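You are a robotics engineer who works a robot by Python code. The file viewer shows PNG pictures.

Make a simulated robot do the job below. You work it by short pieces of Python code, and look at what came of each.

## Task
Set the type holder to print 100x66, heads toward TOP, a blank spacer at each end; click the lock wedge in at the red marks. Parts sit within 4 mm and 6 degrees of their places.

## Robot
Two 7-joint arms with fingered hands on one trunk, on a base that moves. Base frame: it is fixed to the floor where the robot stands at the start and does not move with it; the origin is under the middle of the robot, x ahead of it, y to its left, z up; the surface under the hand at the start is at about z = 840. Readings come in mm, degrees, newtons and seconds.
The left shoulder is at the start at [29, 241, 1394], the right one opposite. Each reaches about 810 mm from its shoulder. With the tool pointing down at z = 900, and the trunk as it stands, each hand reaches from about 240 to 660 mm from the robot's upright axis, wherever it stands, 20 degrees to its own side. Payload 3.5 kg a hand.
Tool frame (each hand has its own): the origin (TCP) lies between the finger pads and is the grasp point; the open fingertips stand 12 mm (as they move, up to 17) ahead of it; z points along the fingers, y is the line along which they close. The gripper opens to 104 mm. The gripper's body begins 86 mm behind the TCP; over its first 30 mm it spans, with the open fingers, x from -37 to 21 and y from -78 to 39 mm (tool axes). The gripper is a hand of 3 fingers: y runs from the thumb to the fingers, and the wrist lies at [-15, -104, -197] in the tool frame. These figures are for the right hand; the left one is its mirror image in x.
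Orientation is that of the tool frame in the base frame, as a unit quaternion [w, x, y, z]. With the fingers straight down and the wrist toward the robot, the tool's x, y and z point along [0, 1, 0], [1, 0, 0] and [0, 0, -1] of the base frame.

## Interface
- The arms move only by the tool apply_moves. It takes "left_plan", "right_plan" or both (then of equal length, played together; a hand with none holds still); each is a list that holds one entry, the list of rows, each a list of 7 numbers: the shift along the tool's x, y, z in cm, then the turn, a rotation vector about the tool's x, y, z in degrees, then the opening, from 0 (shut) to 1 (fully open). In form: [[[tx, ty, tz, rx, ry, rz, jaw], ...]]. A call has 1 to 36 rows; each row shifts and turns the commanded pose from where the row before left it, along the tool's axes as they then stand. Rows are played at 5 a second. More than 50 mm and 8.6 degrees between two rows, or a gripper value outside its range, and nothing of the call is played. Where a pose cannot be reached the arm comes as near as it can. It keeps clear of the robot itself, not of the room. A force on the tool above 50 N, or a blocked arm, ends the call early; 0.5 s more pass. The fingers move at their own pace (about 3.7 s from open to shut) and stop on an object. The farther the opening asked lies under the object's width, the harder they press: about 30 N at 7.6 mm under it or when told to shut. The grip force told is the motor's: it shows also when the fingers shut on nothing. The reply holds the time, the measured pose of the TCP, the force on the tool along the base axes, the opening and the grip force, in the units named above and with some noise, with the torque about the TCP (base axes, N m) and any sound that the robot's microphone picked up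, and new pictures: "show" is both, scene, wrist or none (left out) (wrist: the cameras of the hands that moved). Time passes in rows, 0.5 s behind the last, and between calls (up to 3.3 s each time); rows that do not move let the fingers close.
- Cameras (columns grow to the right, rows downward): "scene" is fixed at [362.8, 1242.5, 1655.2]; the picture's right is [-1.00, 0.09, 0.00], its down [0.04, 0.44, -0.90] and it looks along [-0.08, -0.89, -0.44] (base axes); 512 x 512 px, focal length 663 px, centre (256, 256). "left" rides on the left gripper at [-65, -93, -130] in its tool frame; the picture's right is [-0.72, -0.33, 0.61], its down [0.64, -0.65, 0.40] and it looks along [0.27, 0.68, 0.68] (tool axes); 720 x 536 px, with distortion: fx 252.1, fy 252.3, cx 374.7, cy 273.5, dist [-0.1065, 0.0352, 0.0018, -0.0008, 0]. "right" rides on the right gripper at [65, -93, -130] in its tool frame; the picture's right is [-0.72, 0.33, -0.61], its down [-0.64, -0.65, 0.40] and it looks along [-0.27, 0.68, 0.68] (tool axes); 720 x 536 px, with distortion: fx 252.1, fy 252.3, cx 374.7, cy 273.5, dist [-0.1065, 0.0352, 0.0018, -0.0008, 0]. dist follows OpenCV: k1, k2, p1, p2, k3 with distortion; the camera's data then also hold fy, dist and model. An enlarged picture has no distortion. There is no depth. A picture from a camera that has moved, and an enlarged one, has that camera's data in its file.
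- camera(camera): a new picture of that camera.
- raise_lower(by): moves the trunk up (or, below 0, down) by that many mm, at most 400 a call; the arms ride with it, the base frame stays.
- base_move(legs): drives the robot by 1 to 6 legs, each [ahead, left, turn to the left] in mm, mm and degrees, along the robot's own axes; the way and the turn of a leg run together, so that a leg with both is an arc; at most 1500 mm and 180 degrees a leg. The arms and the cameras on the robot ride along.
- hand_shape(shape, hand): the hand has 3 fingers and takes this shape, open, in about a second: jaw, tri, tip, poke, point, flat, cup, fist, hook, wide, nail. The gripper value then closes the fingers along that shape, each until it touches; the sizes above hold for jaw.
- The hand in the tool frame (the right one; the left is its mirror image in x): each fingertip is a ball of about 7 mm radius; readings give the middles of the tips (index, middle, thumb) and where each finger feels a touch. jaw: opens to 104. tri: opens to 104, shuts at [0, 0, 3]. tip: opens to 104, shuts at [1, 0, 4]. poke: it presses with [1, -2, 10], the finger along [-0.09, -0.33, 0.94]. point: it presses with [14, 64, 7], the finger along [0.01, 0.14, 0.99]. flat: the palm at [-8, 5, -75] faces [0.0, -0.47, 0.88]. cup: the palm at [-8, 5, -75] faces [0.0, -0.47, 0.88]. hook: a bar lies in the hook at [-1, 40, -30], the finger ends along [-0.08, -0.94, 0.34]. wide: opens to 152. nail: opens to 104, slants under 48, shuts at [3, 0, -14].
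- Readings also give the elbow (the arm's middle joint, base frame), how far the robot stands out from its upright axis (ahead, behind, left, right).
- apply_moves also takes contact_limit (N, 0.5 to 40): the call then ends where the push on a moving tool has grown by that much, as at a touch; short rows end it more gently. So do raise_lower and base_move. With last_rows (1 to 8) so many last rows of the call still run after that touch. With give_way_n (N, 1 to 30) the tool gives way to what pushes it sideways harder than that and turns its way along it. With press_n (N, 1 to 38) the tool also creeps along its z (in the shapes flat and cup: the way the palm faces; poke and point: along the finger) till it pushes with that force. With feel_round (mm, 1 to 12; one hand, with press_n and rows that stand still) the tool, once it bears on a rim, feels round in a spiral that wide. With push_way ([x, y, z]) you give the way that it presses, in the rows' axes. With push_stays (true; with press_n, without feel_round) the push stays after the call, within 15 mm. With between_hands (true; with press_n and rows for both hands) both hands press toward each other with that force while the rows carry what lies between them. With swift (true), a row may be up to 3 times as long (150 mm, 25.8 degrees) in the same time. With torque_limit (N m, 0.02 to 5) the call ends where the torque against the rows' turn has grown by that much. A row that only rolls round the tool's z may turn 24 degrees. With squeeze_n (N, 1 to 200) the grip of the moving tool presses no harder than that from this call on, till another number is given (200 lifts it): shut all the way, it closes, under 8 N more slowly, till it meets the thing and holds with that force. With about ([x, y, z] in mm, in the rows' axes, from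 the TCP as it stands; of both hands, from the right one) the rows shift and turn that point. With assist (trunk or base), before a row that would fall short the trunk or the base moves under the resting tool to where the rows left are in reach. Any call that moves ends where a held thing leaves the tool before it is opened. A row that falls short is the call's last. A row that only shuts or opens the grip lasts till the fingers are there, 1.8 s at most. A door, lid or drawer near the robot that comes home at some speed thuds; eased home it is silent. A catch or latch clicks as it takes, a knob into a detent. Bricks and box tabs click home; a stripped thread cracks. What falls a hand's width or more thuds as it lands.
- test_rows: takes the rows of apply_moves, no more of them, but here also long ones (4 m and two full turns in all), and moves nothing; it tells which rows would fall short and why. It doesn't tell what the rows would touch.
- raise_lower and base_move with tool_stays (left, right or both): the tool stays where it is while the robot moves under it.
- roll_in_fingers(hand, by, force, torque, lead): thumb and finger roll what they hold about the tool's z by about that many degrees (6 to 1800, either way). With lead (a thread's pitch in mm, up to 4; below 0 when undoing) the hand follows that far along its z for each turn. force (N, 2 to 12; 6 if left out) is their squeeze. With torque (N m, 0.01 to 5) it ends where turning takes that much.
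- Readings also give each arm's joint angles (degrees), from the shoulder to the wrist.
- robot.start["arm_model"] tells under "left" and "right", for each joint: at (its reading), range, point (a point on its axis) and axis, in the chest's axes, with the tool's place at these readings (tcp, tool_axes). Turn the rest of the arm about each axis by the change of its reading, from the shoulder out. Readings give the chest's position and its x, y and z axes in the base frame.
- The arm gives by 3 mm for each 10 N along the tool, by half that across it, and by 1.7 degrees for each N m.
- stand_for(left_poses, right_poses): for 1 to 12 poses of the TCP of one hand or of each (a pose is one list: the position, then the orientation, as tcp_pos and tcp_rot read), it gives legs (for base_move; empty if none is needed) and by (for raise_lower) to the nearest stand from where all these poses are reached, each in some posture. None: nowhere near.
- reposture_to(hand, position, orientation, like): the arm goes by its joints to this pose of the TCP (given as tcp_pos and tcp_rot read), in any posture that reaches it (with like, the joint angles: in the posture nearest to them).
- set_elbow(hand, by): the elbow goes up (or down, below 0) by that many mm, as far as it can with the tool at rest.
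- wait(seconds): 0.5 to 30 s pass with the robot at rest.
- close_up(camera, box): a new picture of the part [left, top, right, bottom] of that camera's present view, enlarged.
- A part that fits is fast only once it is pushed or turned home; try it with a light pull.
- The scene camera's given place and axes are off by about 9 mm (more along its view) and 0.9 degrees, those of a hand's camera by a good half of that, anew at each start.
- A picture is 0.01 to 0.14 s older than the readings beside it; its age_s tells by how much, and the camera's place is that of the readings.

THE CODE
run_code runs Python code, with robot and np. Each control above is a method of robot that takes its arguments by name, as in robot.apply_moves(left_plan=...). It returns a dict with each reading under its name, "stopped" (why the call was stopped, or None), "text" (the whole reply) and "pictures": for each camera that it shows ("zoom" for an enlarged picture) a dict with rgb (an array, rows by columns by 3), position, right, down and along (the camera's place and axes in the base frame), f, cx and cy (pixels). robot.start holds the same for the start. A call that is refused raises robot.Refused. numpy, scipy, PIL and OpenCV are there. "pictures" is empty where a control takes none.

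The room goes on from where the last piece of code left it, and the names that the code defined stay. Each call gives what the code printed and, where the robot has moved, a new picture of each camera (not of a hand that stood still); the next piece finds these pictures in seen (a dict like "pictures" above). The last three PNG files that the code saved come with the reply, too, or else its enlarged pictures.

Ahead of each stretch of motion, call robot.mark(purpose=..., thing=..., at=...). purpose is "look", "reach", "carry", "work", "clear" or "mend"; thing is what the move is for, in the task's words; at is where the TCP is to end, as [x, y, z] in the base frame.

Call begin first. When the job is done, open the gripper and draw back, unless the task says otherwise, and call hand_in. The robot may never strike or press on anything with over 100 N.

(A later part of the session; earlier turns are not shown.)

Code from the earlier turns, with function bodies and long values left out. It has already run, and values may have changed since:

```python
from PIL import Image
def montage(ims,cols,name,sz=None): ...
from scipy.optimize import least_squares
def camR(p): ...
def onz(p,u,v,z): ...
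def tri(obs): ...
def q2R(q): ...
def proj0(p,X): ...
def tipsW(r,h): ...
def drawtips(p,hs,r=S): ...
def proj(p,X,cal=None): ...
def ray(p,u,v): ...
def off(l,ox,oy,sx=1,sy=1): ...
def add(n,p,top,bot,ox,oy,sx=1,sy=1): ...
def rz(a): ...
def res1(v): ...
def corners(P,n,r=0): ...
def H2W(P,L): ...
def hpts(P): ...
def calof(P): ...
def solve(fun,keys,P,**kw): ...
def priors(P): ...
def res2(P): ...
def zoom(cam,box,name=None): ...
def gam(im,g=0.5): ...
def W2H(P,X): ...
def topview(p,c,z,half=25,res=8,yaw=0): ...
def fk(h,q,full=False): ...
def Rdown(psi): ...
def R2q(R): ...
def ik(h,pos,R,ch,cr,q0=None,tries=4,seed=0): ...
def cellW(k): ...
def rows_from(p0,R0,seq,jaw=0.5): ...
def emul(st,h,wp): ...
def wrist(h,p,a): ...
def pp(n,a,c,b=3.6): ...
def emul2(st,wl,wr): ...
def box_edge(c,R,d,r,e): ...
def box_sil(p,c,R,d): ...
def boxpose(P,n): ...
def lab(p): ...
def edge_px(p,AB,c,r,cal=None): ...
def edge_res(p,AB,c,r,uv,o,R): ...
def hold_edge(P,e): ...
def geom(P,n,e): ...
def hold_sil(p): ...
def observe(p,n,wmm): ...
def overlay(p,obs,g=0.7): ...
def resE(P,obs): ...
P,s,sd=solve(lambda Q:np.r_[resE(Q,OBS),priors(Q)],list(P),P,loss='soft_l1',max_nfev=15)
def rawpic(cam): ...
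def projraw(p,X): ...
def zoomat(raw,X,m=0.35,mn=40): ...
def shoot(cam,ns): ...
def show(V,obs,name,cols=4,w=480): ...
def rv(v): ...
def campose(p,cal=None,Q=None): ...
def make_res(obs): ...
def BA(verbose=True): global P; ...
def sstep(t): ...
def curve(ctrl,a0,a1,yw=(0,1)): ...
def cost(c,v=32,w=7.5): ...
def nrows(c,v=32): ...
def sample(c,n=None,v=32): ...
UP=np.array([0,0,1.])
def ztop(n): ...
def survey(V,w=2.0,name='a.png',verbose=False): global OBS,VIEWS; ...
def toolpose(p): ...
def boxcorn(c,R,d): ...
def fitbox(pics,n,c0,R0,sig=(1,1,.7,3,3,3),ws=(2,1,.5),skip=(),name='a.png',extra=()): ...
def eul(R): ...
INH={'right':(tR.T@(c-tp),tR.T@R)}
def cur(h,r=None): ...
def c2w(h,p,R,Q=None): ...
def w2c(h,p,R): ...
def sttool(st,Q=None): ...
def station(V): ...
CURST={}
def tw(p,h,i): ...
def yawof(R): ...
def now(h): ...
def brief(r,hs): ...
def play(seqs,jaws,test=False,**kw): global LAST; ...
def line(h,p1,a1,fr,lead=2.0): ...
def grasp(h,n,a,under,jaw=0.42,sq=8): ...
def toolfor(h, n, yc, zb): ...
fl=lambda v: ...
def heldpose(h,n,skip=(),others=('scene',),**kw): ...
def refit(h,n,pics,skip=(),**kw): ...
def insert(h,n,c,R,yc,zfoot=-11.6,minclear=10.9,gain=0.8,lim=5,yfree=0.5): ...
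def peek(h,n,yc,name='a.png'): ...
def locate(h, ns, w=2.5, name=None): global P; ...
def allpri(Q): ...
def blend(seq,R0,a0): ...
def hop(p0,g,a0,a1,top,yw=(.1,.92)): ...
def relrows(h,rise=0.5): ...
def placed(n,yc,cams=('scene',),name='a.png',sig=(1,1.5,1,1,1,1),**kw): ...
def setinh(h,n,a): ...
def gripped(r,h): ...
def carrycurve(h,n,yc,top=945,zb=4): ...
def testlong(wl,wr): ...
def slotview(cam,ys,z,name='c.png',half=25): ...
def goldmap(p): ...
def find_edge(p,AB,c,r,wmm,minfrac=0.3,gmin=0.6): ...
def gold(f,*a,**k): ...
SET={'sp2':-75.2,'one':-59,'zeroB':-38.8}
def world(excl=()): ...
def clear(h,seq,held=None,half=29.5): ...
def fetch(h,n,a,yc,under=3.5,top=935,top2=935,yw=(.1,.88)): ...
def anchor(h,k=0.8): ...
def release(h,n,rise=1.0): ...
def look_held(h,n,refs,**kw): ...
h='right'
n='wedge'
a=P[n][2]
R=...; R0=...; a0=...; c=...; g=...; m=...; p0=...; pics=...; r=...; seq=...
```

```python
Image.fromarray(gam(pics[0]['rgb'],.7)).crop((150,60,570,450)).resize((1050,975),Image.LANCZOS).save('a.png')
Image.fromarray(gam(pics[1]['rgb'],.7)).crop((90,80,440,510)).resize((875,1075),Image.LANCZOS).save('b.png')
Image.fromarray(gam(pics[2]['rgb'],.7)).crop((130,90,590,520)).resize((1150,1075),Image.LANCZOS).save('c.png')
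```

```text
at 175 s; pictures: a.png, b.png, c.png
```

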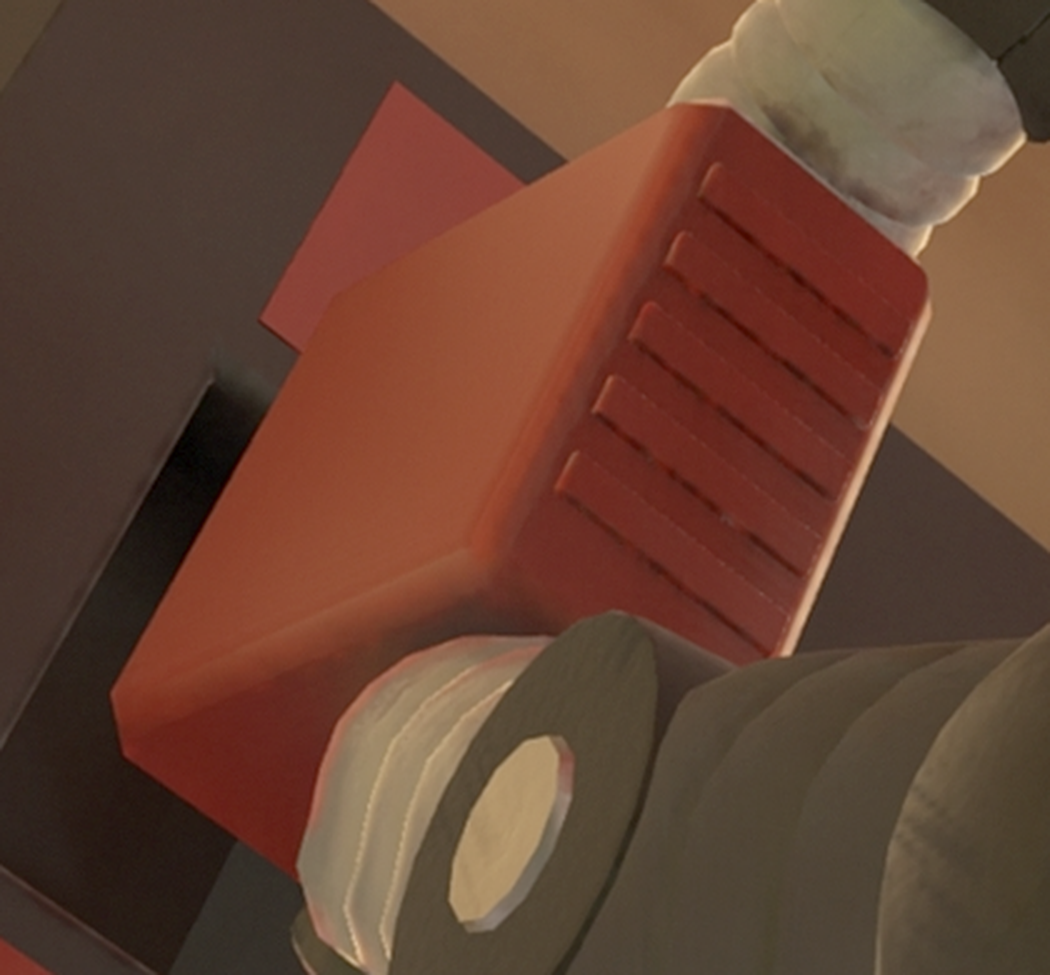

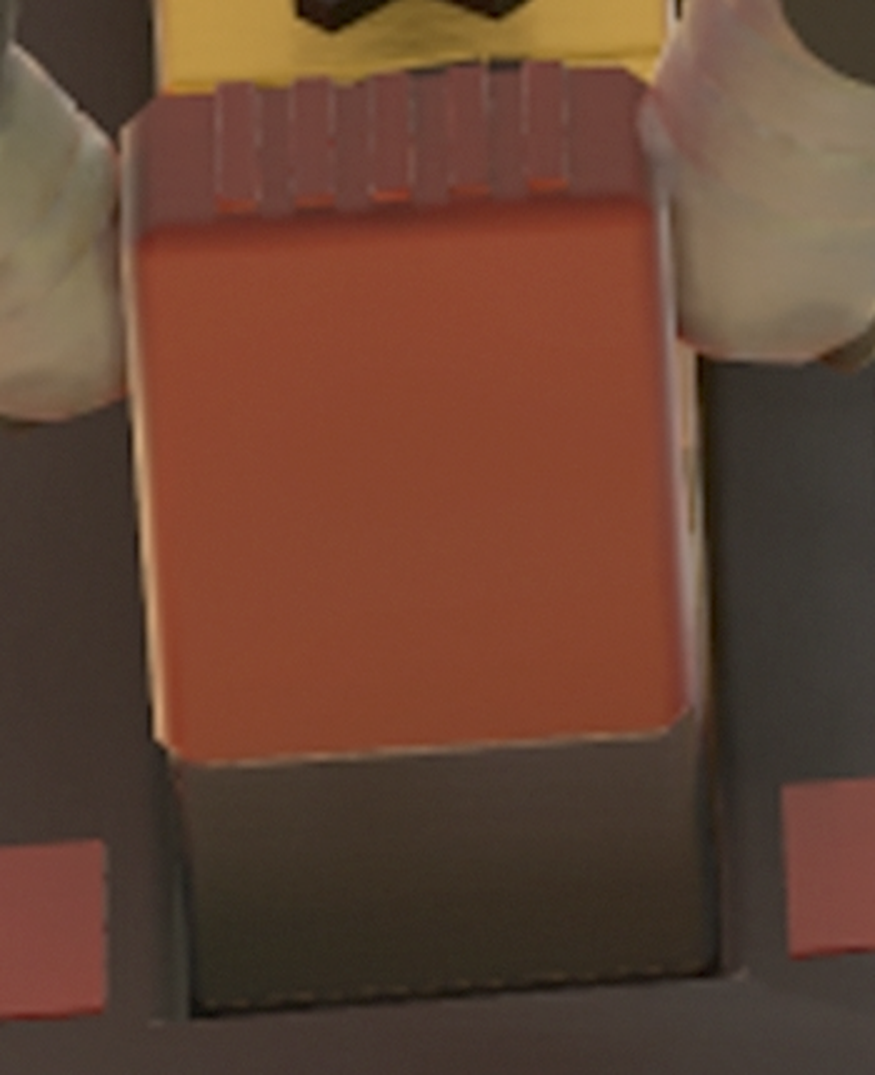

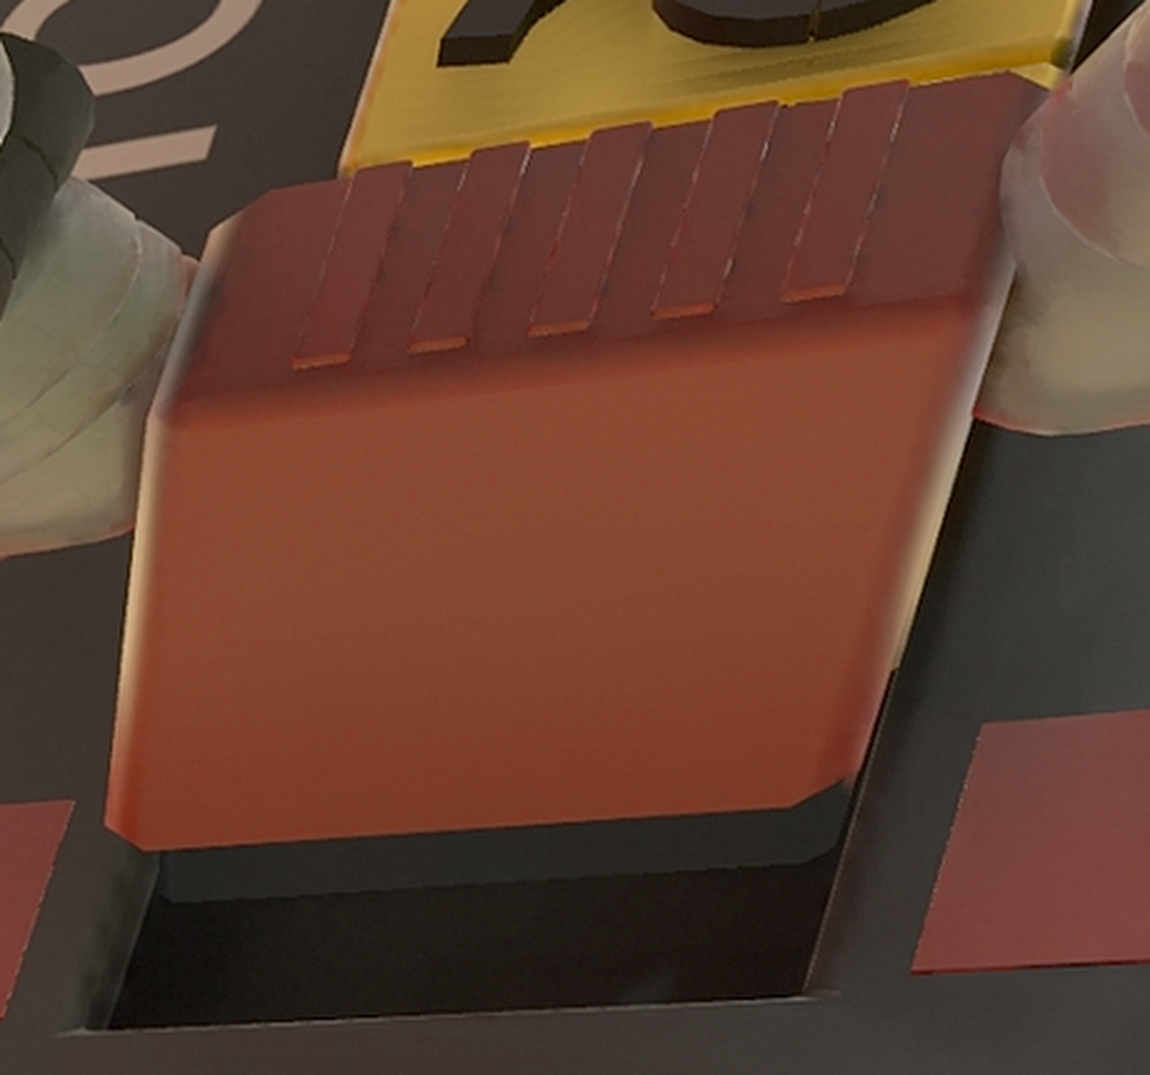

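```python
from scipy.spatial import ConvexHull
def cham(d,ch):
    V=[]
    for k in range(3):
        e=np.array(d)/2-ch;e[k]+=ch
        V+=[e*[a,b,cc] for a in(-1,1) for b in(-1,1) for cc in(-1,1)]
    return np.array(V)
sil=[np.array([(110,692),(123,755),(296,880),(335,298),(220,497),(672,105),(527,184),(725,106),(921,266),(930,310),(795,655),(862,485)])/2.5+(150,60),
     np.array([(158,97),(120,130),(128,400),(154,738),(183,765),(665,736),(692,712),(678,335),(620,66)])/2.5+(90,80),
     np.array([(105,824),(140,852),(790,806),(855,780),(893,670),(974,420),(1005,71),(270,191),(210,232),(148,418),(134,530)])/2.5+(130,90)]
cw,Rw=c.copy(),R.copy()
def F(v):
    X=cham(v[6:9],v[9])@(Rw@rv(v[3:6])).T+cw+v[:3];r=[]
    for p,q in zip(pics,sil):
        uv,dd=proj(p,X);E=ConvexHull(uv).equations
        r.append((q@E[:,:2].T+E[:,2]).max(1)*dd.mean()/p['f']/.12)
    return np.r_[np.concatenate(r),(v[6:]-[27.4,15.5,33.3,1.5])/.7]
s=least_squares(F,np.r_[np.zeros(6),27.4,15.5,33.3,1.5],loss='soft_l1');v=s.x
print(v,np.sqrt(np.diag(np.linalg.inv(s.jac.T@s.jac))),s.fun*.12)
c,R=cw+v[:3],Rw@rv(v[3:6]);DW=v[6:9].copy();CHW=v[9]
print('centre',W2H(P,c)[0],'foot',W2H(P,c-R[:,2]*v[8]/2)[0],'rot',eul(rz(-P['hold'][2])@R))
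tp,tR=sttool(CURST['right']);print(tR.T@(c-tp))
```

```text
[ 0.49 -0.22 -0.4   1.95 -2.18  2.47 28.23 15.31 34.02  1.82] [0.06 0.12 0.14 0.64 0.27 0.38 0.1  0.29 0.35 0.16] [ 0.18  0.33  0.28 -0.09  0.1   0.14  0.03 -0.68 -0.69 -0.2   0.04 -0.06  0.11  0.2   0.42  0.28  0.13 -0.12 -0.18 -0.24  0.08 -0.13 -0.07 -0.07  0.08 -0.13
  0.03  0.03  0.07 -0.11 -0.09  0.01  0.14 -0.03  0.12  0.05]
centre [-0.09 75.63 31.87] foot [ 0.07 75.97 14.86] rot [ 1.15 -0.54  0.07]
[ 1.68 -1.24 12.16]
at 175 s; pictures: none, as the robot has not moved
```

```python
sil[0]=np.delete(sil[0],[7,8],0)
s=least_squares(F,v,loss='soft_l1');v=s.x
print(v,s.fun*.12)
c,R=cw+v[:3],Rw@rv(v[3:6]);DW=v[6:9].copy();CHW=v[9]
ft=W2H(P,c-R[:,2]*v[8]/2)[0];rot=eul(rz(-P['hold'][2])@R)
print('centre',W2H(P,c)[0],'foot',ft,'rot',rot)
if np.abs(ft-[0,75.9,14.9]).max()<0.8 and np.abs(rot).max()<2:
    p0,R0,_=now('right');foot=c-R[:,2]*v[8]/2;w=eul(rz(P['hold'][2])@R.T)*.7;seq=[]
    for z,fx in [(14.3,.5),(12.5,1),(9.5,1),(6,1),(2.5,1),(0,1),(-2,1),(-4,1),(-6,1),(-8,1),(-10,1),(-11.2,1),(-12.3,1)]:
        Z=rv(w*fx);f=H2W(P,[ft[0]*(1-fx),ft[1]*(1-fx)+72.9*fx,z])[0];seq.append((f+Z@(p0-foot),Z@R0))
    robot.mark(purpose='work',thing='lock wedge',at=fl(seq[-1][0]));print(seq[-1][0])
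    r=play({'right':seq},{'right':0},contact_limit=6);print(r['text'])
    _=peek('right','wedge',73)
```

```text
[ 0.51 -0.14 -0.31  1.84 -2.19  2.58 28.25 15.2  34.13  1.79] [ 0.2   0.33  0.31 -0.1   0.11  0.06 -0.03 -0.13  0.08 -0.    0.06  0.14  0.39  0.25  0.09 -0.09 -0.17 -0.21  0.01 -0.17 -0.08 -0.05  0.08 -0.12  0.04 -0.01
  0.06 -0.17 -0.15 -0.04  0.15 -0.05  0.14  0.05]
centre [-0.06 75.7  31.96] foot [ 0.1  76.01 14.9 ] rot [ 1.03 -0.54  0.18]
[463.09  59.71 893.16]
t 177.5 stopped: None
   right_tcp_pos: [463.5, 60.6, 894.2]
   right_wrist_force: [0.0, 2.1, 1.1]
   right_moment: [-0.01, 0.0, 0.02]
   right_opening: 21.4
   right_gripper_force: 20.7
   right_fingertips: [[0.9, 15.8, 4.6], [-8.6, -3.3, -57.8], [1.1, -19.8, 2.9]]
   right_touch: [[1.8, 12.0, 3.6], -, [0.6, -15.5, 2.6]]
   right_joint angles: [47.9, -7.8, -93.5, 88.9, 8.3, -94.5, 91.5]
   right_elbow: [375.1, -238.2, 1101.8]
  * right joints allow a turn about the tool's z of: [20.0, -90.0]
  * chest position: [150.6, -66.5, 1313.8]
  * heard: snap
   right yaw 3.40 tilt [-0.31 -0.33] read-cmd [0.41 0.89 1.04]
clock: 177.5
left_tcp_pos: [550.0, 271.9, 992.9]
left_tcp_rot: [0.0, 0.866, 0.5, 0.002]
left_wrist_force: [0.5, 0.1, 0.4]
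left_moment: [0.0, -0.02, 0.0]
left_opening: 43.6
left_gripper_force: 0.0
left_shape: tip
left_fingertips: [[0.0, 28.4, 4.2], [9.1, -4.0, -47.2], [-0.2, -30.5, 3.2]]
left_joint angles: [40.3, 79.5, -56.3, 114.8, 69.8, -39.9, 6.8]
left_elbow: [228.3, 466.2, 1260.9]
right_tcp_pos: [463.5, 60.6, 894.2]
right_tcp_rot: [0.0, 0.686, 0.728, -0.004]
right_wrist_force: [0.0, 2.1, 1.1]
right_moment: [-0.01, 0.0, 0.02]
right_opening: 21.4
right_gripper_force: 20.7
right_shape: tip
right_fingertips: [[0.9, 15.8, 4.6], [-8.6, -3.3, -57.8], [1.1, -19.8, 2.9]]
right_touch: [[1.8, 12.0, 3.6], -, [0.6, -15.5, 2.6]]
right_joint angles: [47.9, -7.8, -93.5, 88.9, 8.3, -94.5, 91.5]
right_elbow: [375.1, -238.2, 1101.8]
right joints allow a turn about the tool's z of: [20.0, -90.0]
trunk travel left (down, up): [-408.0, 346.0]
robot x, y, heading: [129.4, -66.5, -0.3]
stands out: [469.0, 240.0, 601.0, 299.0]
chest position: [150.6, -66.5, 1313.8]
chest axes: [[0.9983, 0.0001, -0.0575], [-0.0001, 1.0, -0.0003], [0.0575, 0.0003, 0.9983]]
heard: snap
at 177 s; pictures: scene, right, a.png
```

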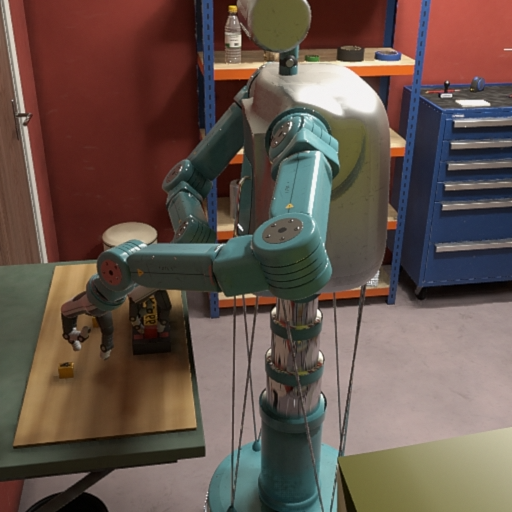

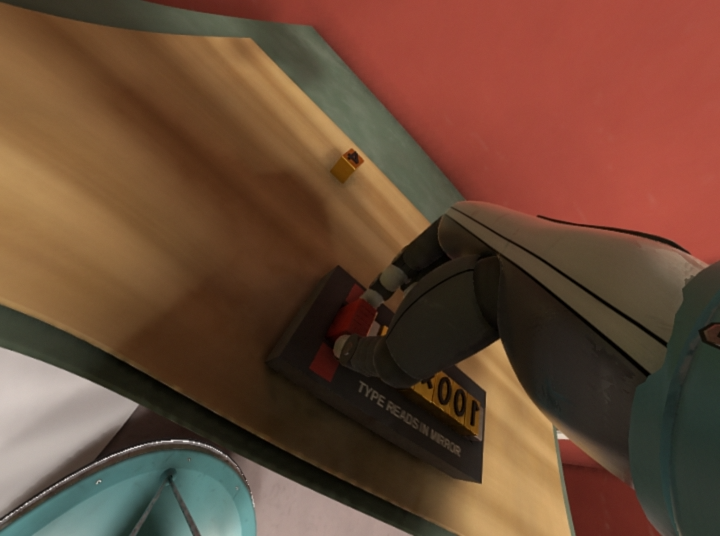

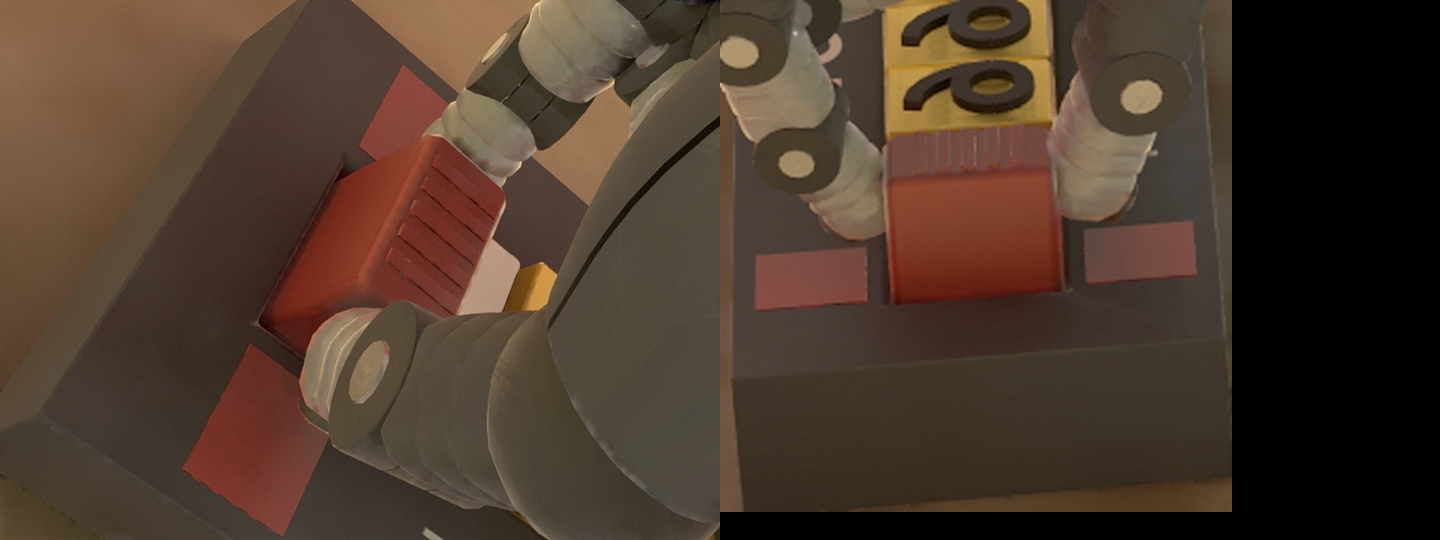

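```python
p0,R0,_=now('right');pA=p0.copy()
locate('right',['holdL','holdR','four'])
robot.mark(purpose='work',thing='lock wedge',at=fl(p0+UP*1.6))
r=play({'right':[(p0+[0,.2,z],R0) for z in (.6,1.2,1.6,1.6,1.6,1.6)]},{'right':0})
locate('right',['holdL','holdR','four'])
_=peek('right','wedge',73)
```

```text
tool [462.84  60.5  894.37] cam-given [462.46  61.15 894.3 ] minus cmd [-0.25  0.79  1.2 ] [ 0.23 -0.08 -0.2 ] med 0.04685451172147973 16
t 178.7 stopped: None
   right_tcp_pos: [463.4, 61.0, 894.3]
   right_wrist_force: [1.0, 1.6, 0.4]
   right_mean force: [0.82, 1.78, 0.53]
   right_moment: [0.03, -0.02, 0.02]
   right_opening: 21.4
   right_gripper_force: 20.0
   right_fingertips: [[0.9, 15.8, 4.6], [-8.6, -3.3, -57.8], [1.1, -19.8, 2.9]]
   right_touch: [[0.3, 11.5, 3.3], -, [1.0, -16.0, 3.6]]
   right_joint angles: [47.9, -8.0, -93.4, 88.7, 8.4, -94.5, 91.4]
   right_elbow: [377.3, -238.3, 1101.6]
  * right joints allow a turn about the tool's z of: [20.0, -90.0]
  * chest position: [150.6, -66.8, 1313.8]
   right yaw 3.24 tilt [-0.31 -0.5 ] read-cmd [ 0.31  1.09 -0.46]
tool [462.92  61.02 894.16] cam-given [462.42  61.47 894.45] minus cmd [-0.17  1.11 -0.61] [ 0.12 -0.06 -0.2 ] med 0.05927989514182963 16
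at 179 s; pictures: scene, a.png
```

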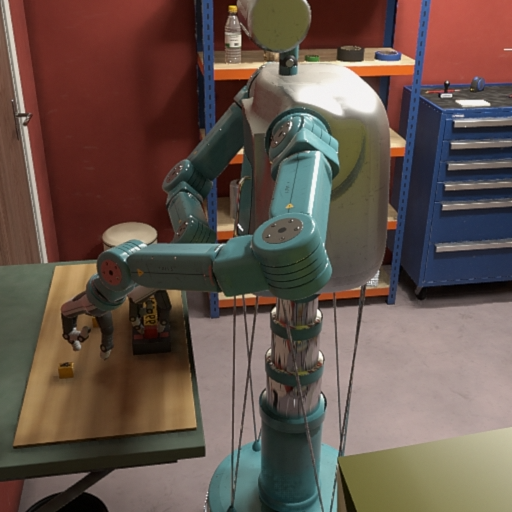

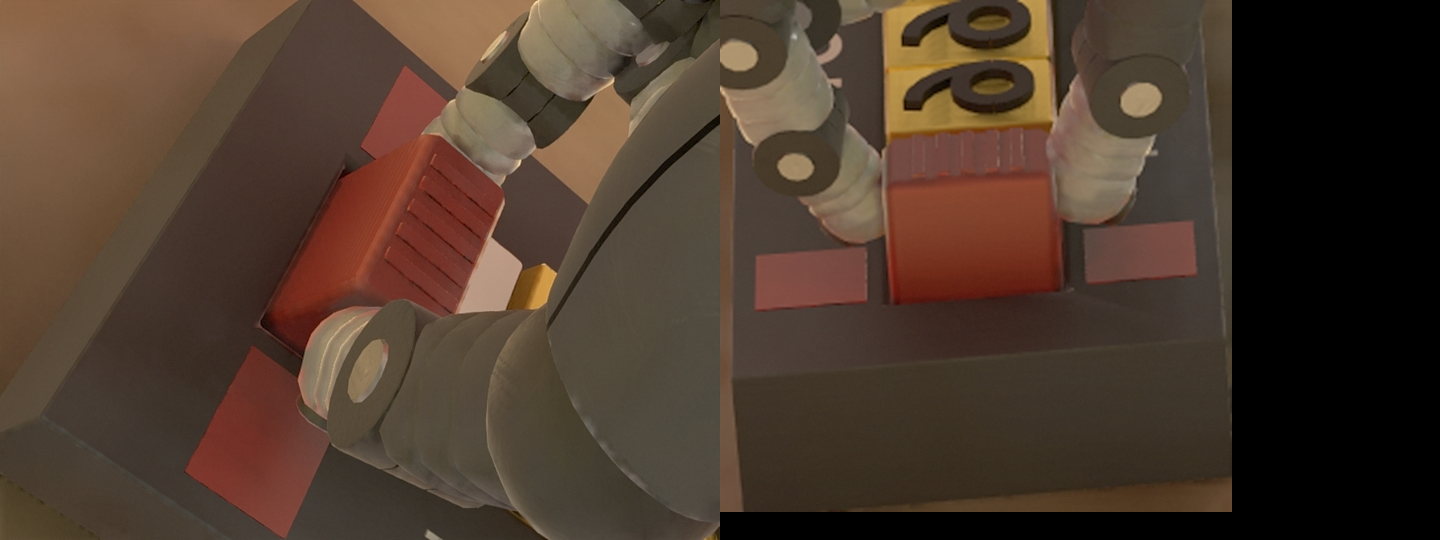

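```python
p0,R0,_=now('right')
robot.mark(purpose='work',thing='lock wedge',at=fl(p0+UP*2))
r=play({'right':[(p0+[0,0,z],R0) for z in (.5,1,1.5,2,2,2,2)]},{'right':0},contact_limit=3)
locate('right',['holdL','holdR','four'])
_=peek('right','wedge',73)
```

```text
t 179.7 stopped: stopped in row 2 (right hand): the force on the tool changed by as much as was asked; the commanded pose now lies on the row's line, as far along as the tool got
   right_tcp_pos: [463.5, 61.1, 894.4]
   right_wrist_force: [0.0, 2.8, 0.4]
   right_moment: [0.02, -0.01, -0.03]
   right_opening: 21.4
   right_gripper_force: 19.8
   right_fingertips: [[0.9, 15.8, 4.6], [-8.6, -3.3, -57.8], [1.1, -20.1, 3.3]]
   right_touch: [[0.9, 12.7, 4.5], -, [1.0, -15.4, 2.3]]
   right_joint angles: [47.9, -8.0, -93.4, 88.7, 8.4, -94.6, 91.3]
   right_elbow: [372.8, -237.5, 1102.4]
  * right joints allow a turn about the tool's z of: [20.0, -90.0]
  * chest position: [150.6, -66.7, 1313.8]
  * stopped in row 2 (right hand): the force on the tool changed by as much as was asked; the commanded pose now lies on the row's line, as far along as the tool got
   right yaw 3.24 tilt [-0.31 -0.5 ] read-cmd [ 0.41  1.19 -2.36]
tool [463.04  61.05 894.15] cam-given [463.18  61.47 893.51] minus cmd [-0.3  -0.24  0.2 ] [ 0.1  -0.06 -0.19] med 0.02668729343852689 16
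at 180 s; pictures: scene, a.png
```

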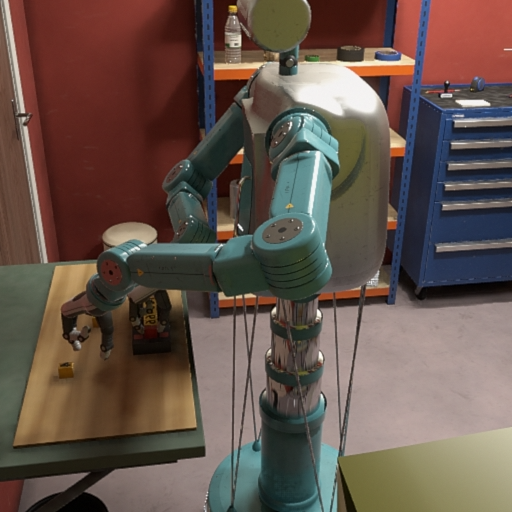

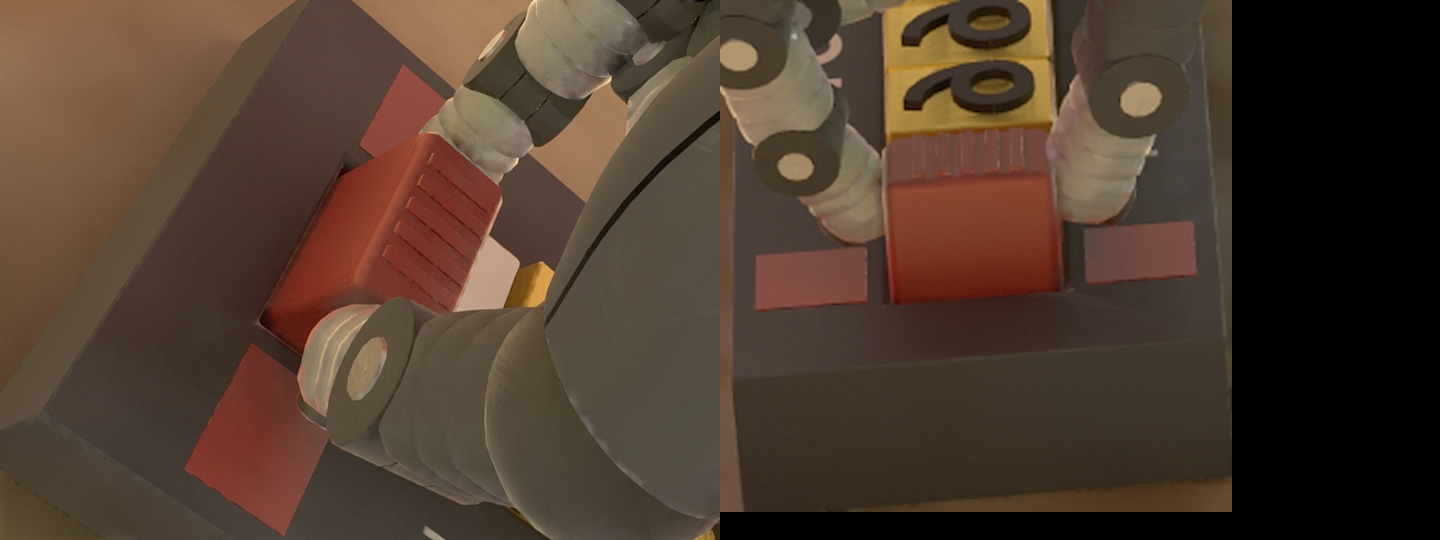

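```python
SET['wedge']=73;anchor('right',.7)
r=release('right','wedge',0)
print(r['right_fingertips'])
p0,R0,a0=now('right');PR=np.array([490,-120,1030.])
seq=blend(sample(curve([p0,p0+UP*55,p0*.7+PR*.3+UP*55,PR],a0,0,(.2,1))),R0,a0)
if clear('right',seq)>0 and r['right_opening']>35:
    robot.mark(purpose='clear',thing='lock wedge',at=fl(PR))
    r=play({'right':seq},{'right':[.45]*3+[1.0]*(len(seq)-3)})
    locate('right',['holdL','holdR','four','five'],w=3,name='b.png')
    locate('left',['holdL','five','four'],w=3)
    raw=rawpic('right');X=H2W(P,[[a,b,10] for a in(-40,40) for b in(-100,100)]);p=zoomat(raw,X,0.03);p['st']=CURST['right']
    im=gam(topview(p,P['hold'],P['hold'][3]+13.5,105,7,P['hold'][2]),.7)[420:1080]
    Image.fromarray(np.vstack([im,im[:,::-1]])).save('a.png')
    slotview('right',[66,66,-66],[21.6,9.5,9.5])
```

```text
t 181.4 stopped: None
   right_tcp_pos: [463.5, 60.7, 894.5]
   right_wrist_force: [-0.6, 0.6, -0.3]
   right_mean force: [0.01, 0.57, -0.08]
   right_moment: [0.02, -0.01, -0.02]
   right_opening: 43.4
   right_gripper_force: 0.1
   right_fingertips: [[0.0, 29.2, 4.5], [-9.1, -3.7, -47.9], [-0.2, -30.0, 2.8]]
   right_joint angles: [47.9, -8.0, -93.4, 88.7, 8.4, -94.6, 91.3]
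   right_elbow: [380.7, -239.1, 1103.2]
  * right joints allow a turn about the tool's z of: [20.0, -90.0]
  * chest position: [150.5, -66.9, 1313.8]
   right yaw 3.24 tilt [-0.31 -0.5 ] read-cmd [ 0.37 -0.42  0.41]
[[0.0, 29.2, 4.5], [-9.1, -3.7, -47.9], [-0.2, -30.0, 2.8]]
clearance {'hold': 6.1, 'sixL': 17.8, 'sp1': 10.3, 'wedge': 7.7}
t 184.0 stopped: None
   right_tcp_pos: [491.0, -121.0, 1030.9]
   right_wrist_force: [0.7, 0.5, -0.7]
   right_moment: [0.0, 0.03, -0.04]
   right_opening: 99.2
   right_gripper_force: 0.0
   right_fingertips: [[0.0, 59.2, 1.9], [-8.8, -3.7, -47.6], [-0.5, -59.1, 0.3]]
   right_joint angles: [55.5, 23.6, -75.1, 132.3, 22.2, -111.3, 83.9]
   right_elbow: [404.0, -403.0, 1140.7]
  * right joints allow a turn about the tool's z of: [70.0, -260.0]
  * chest position: [150.6, -66.9, 1313.5]
   right yaw 0.32 tilt [0.08 0.24] read-cmd [ 1.  -1.   0.9]
tool [ 490.07 -120.84 1030.42] cam-given [ 489.85 -122.33 1030.04] minus cmd [ 0.07 -0.84  0.42] [ 0.28 -0.14  0.24] med 0.028317784132854604 24
tool [550.36 271.3  990.89] cam-given [550.45 271.45 990.26] minus cmd [0.36 1.3  0.89] [ 0.13 -0.29  0.02] med 0.032475555667774214 22
at 184 s; pictures: scene, right, b.png, a.png, c.png
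```

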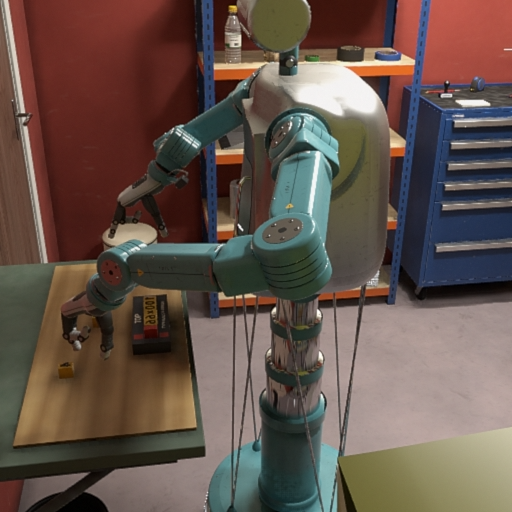

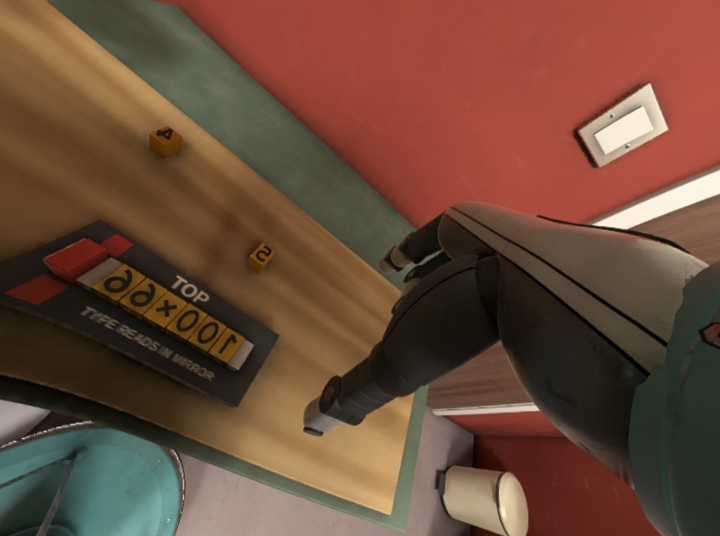

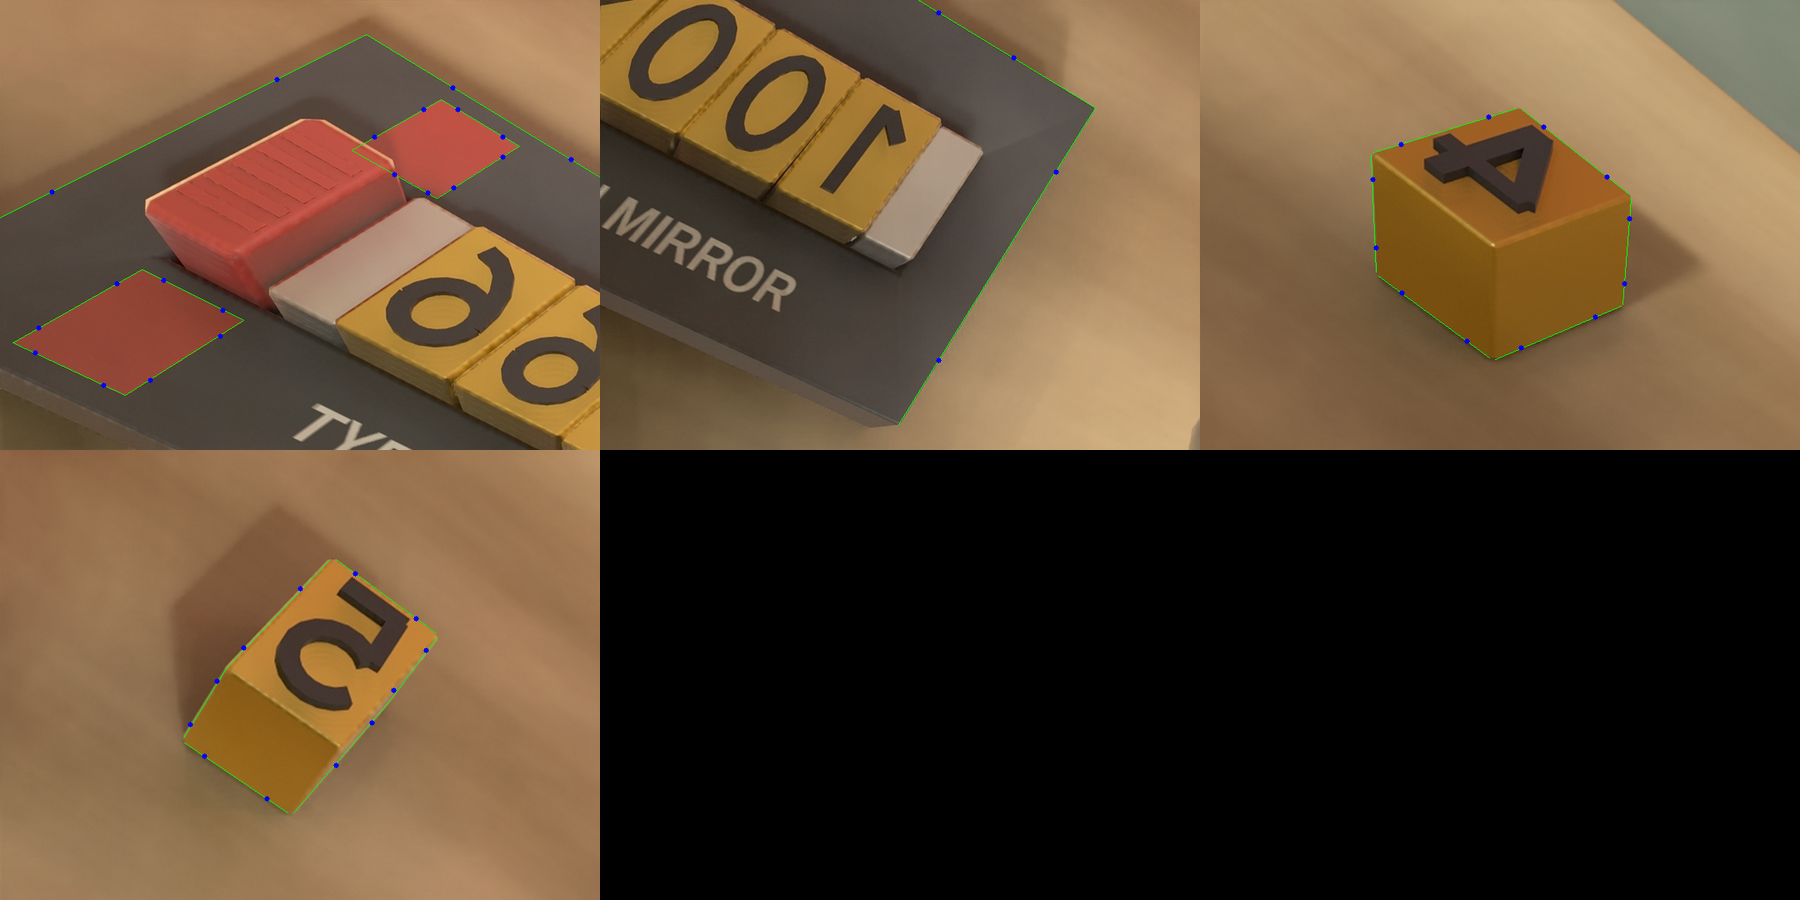

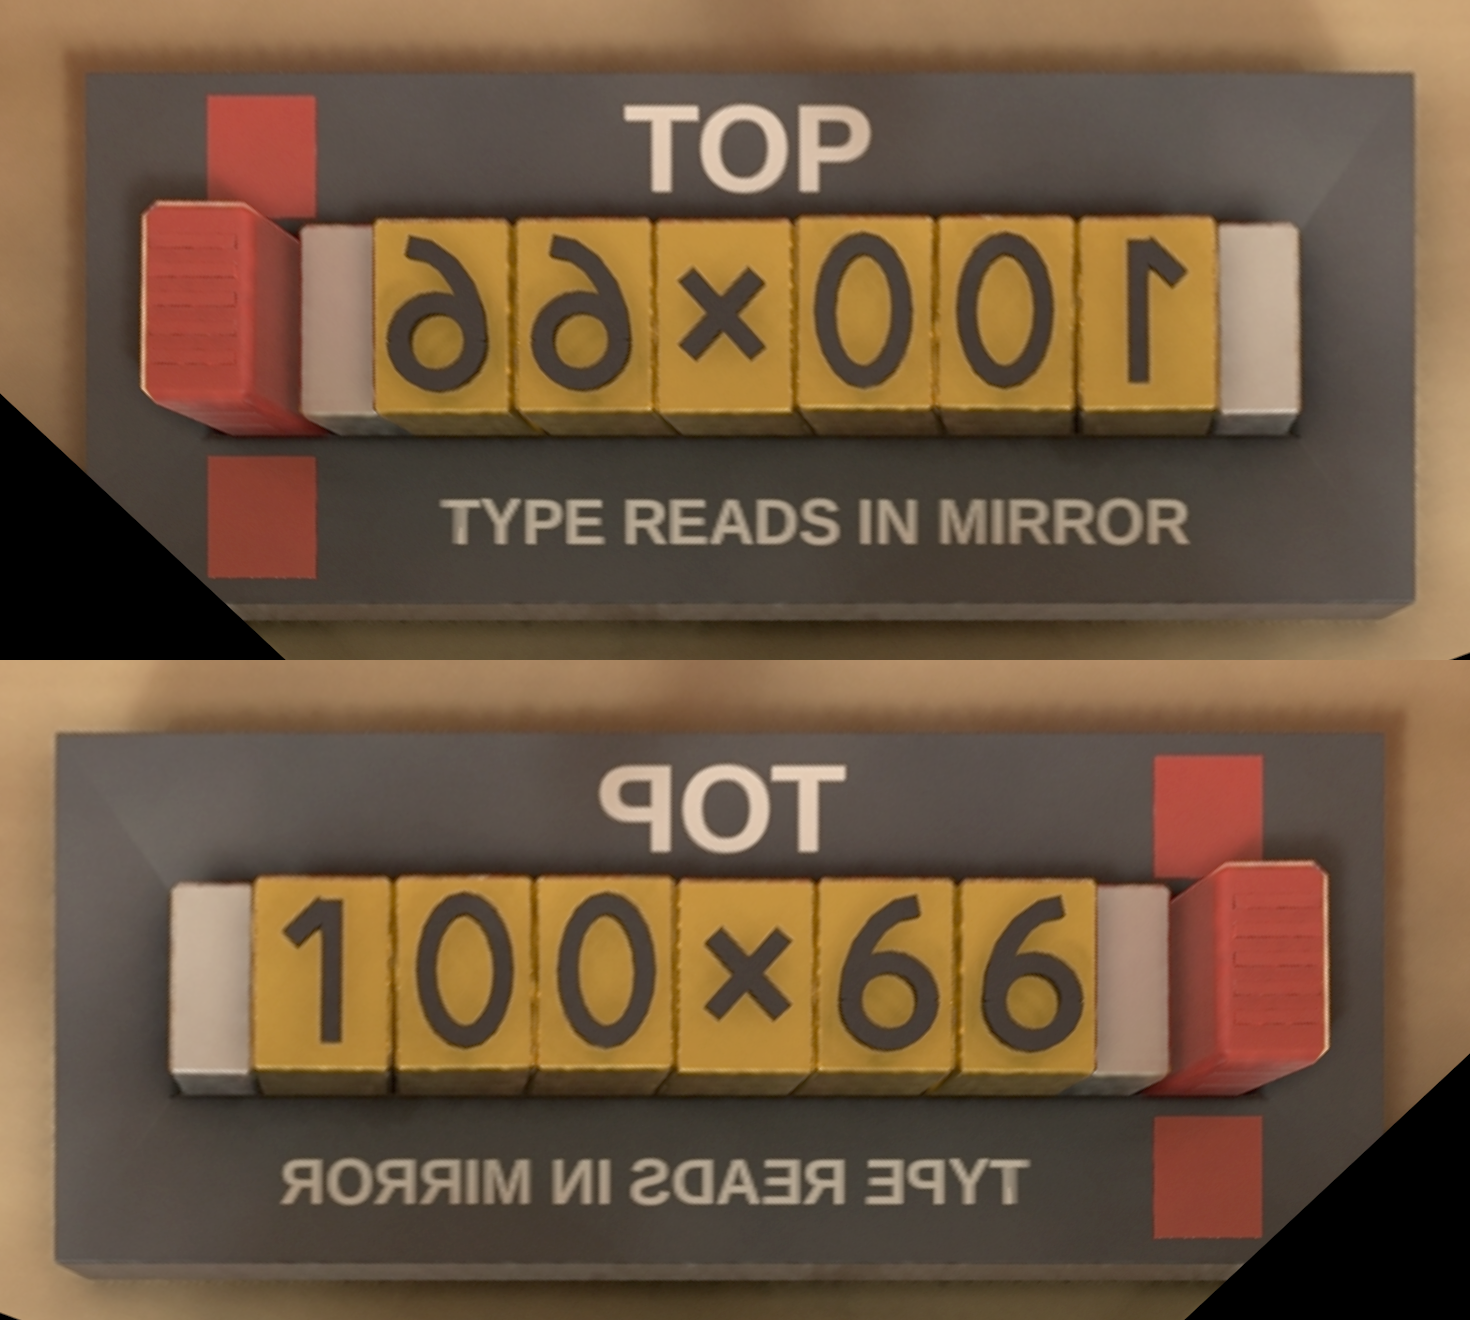

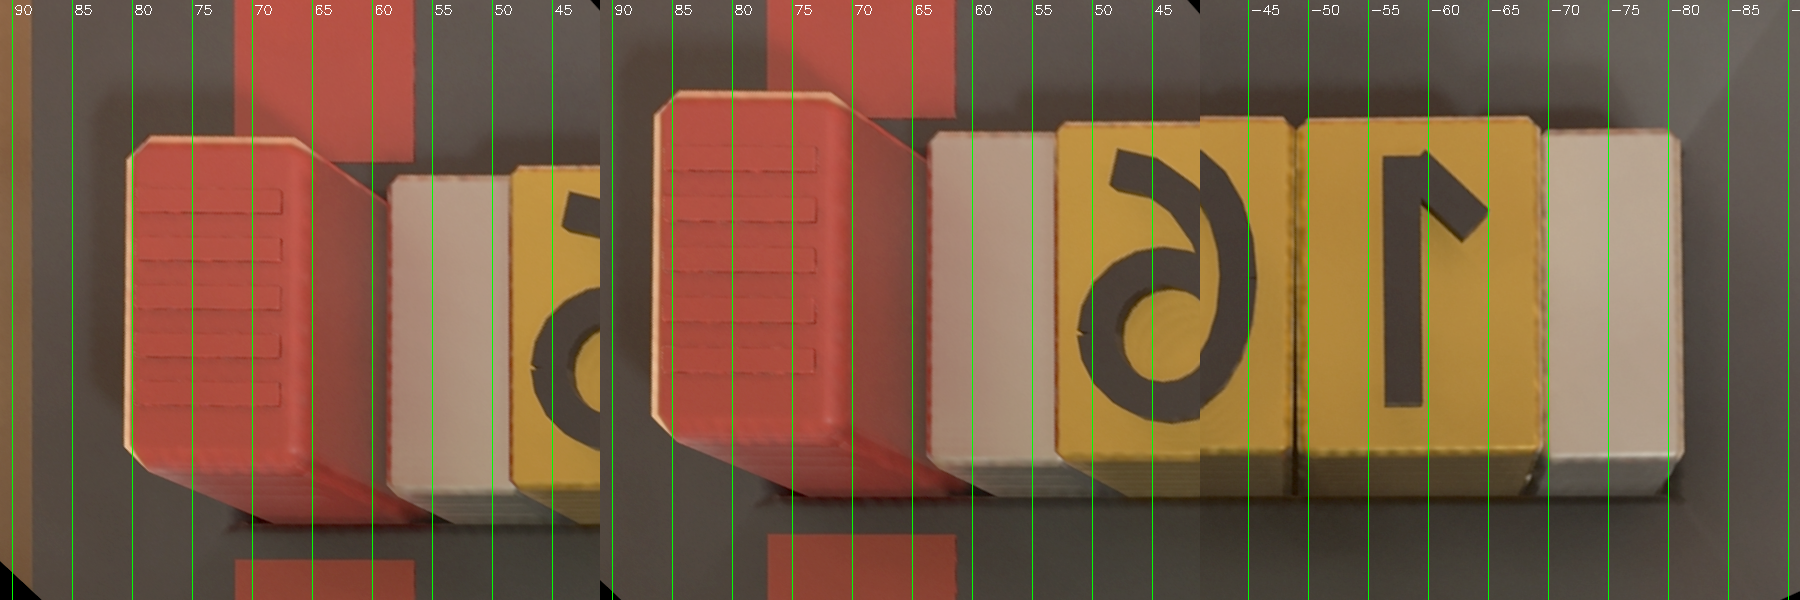

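Request:
hand_in()

```text
Handed in.
```

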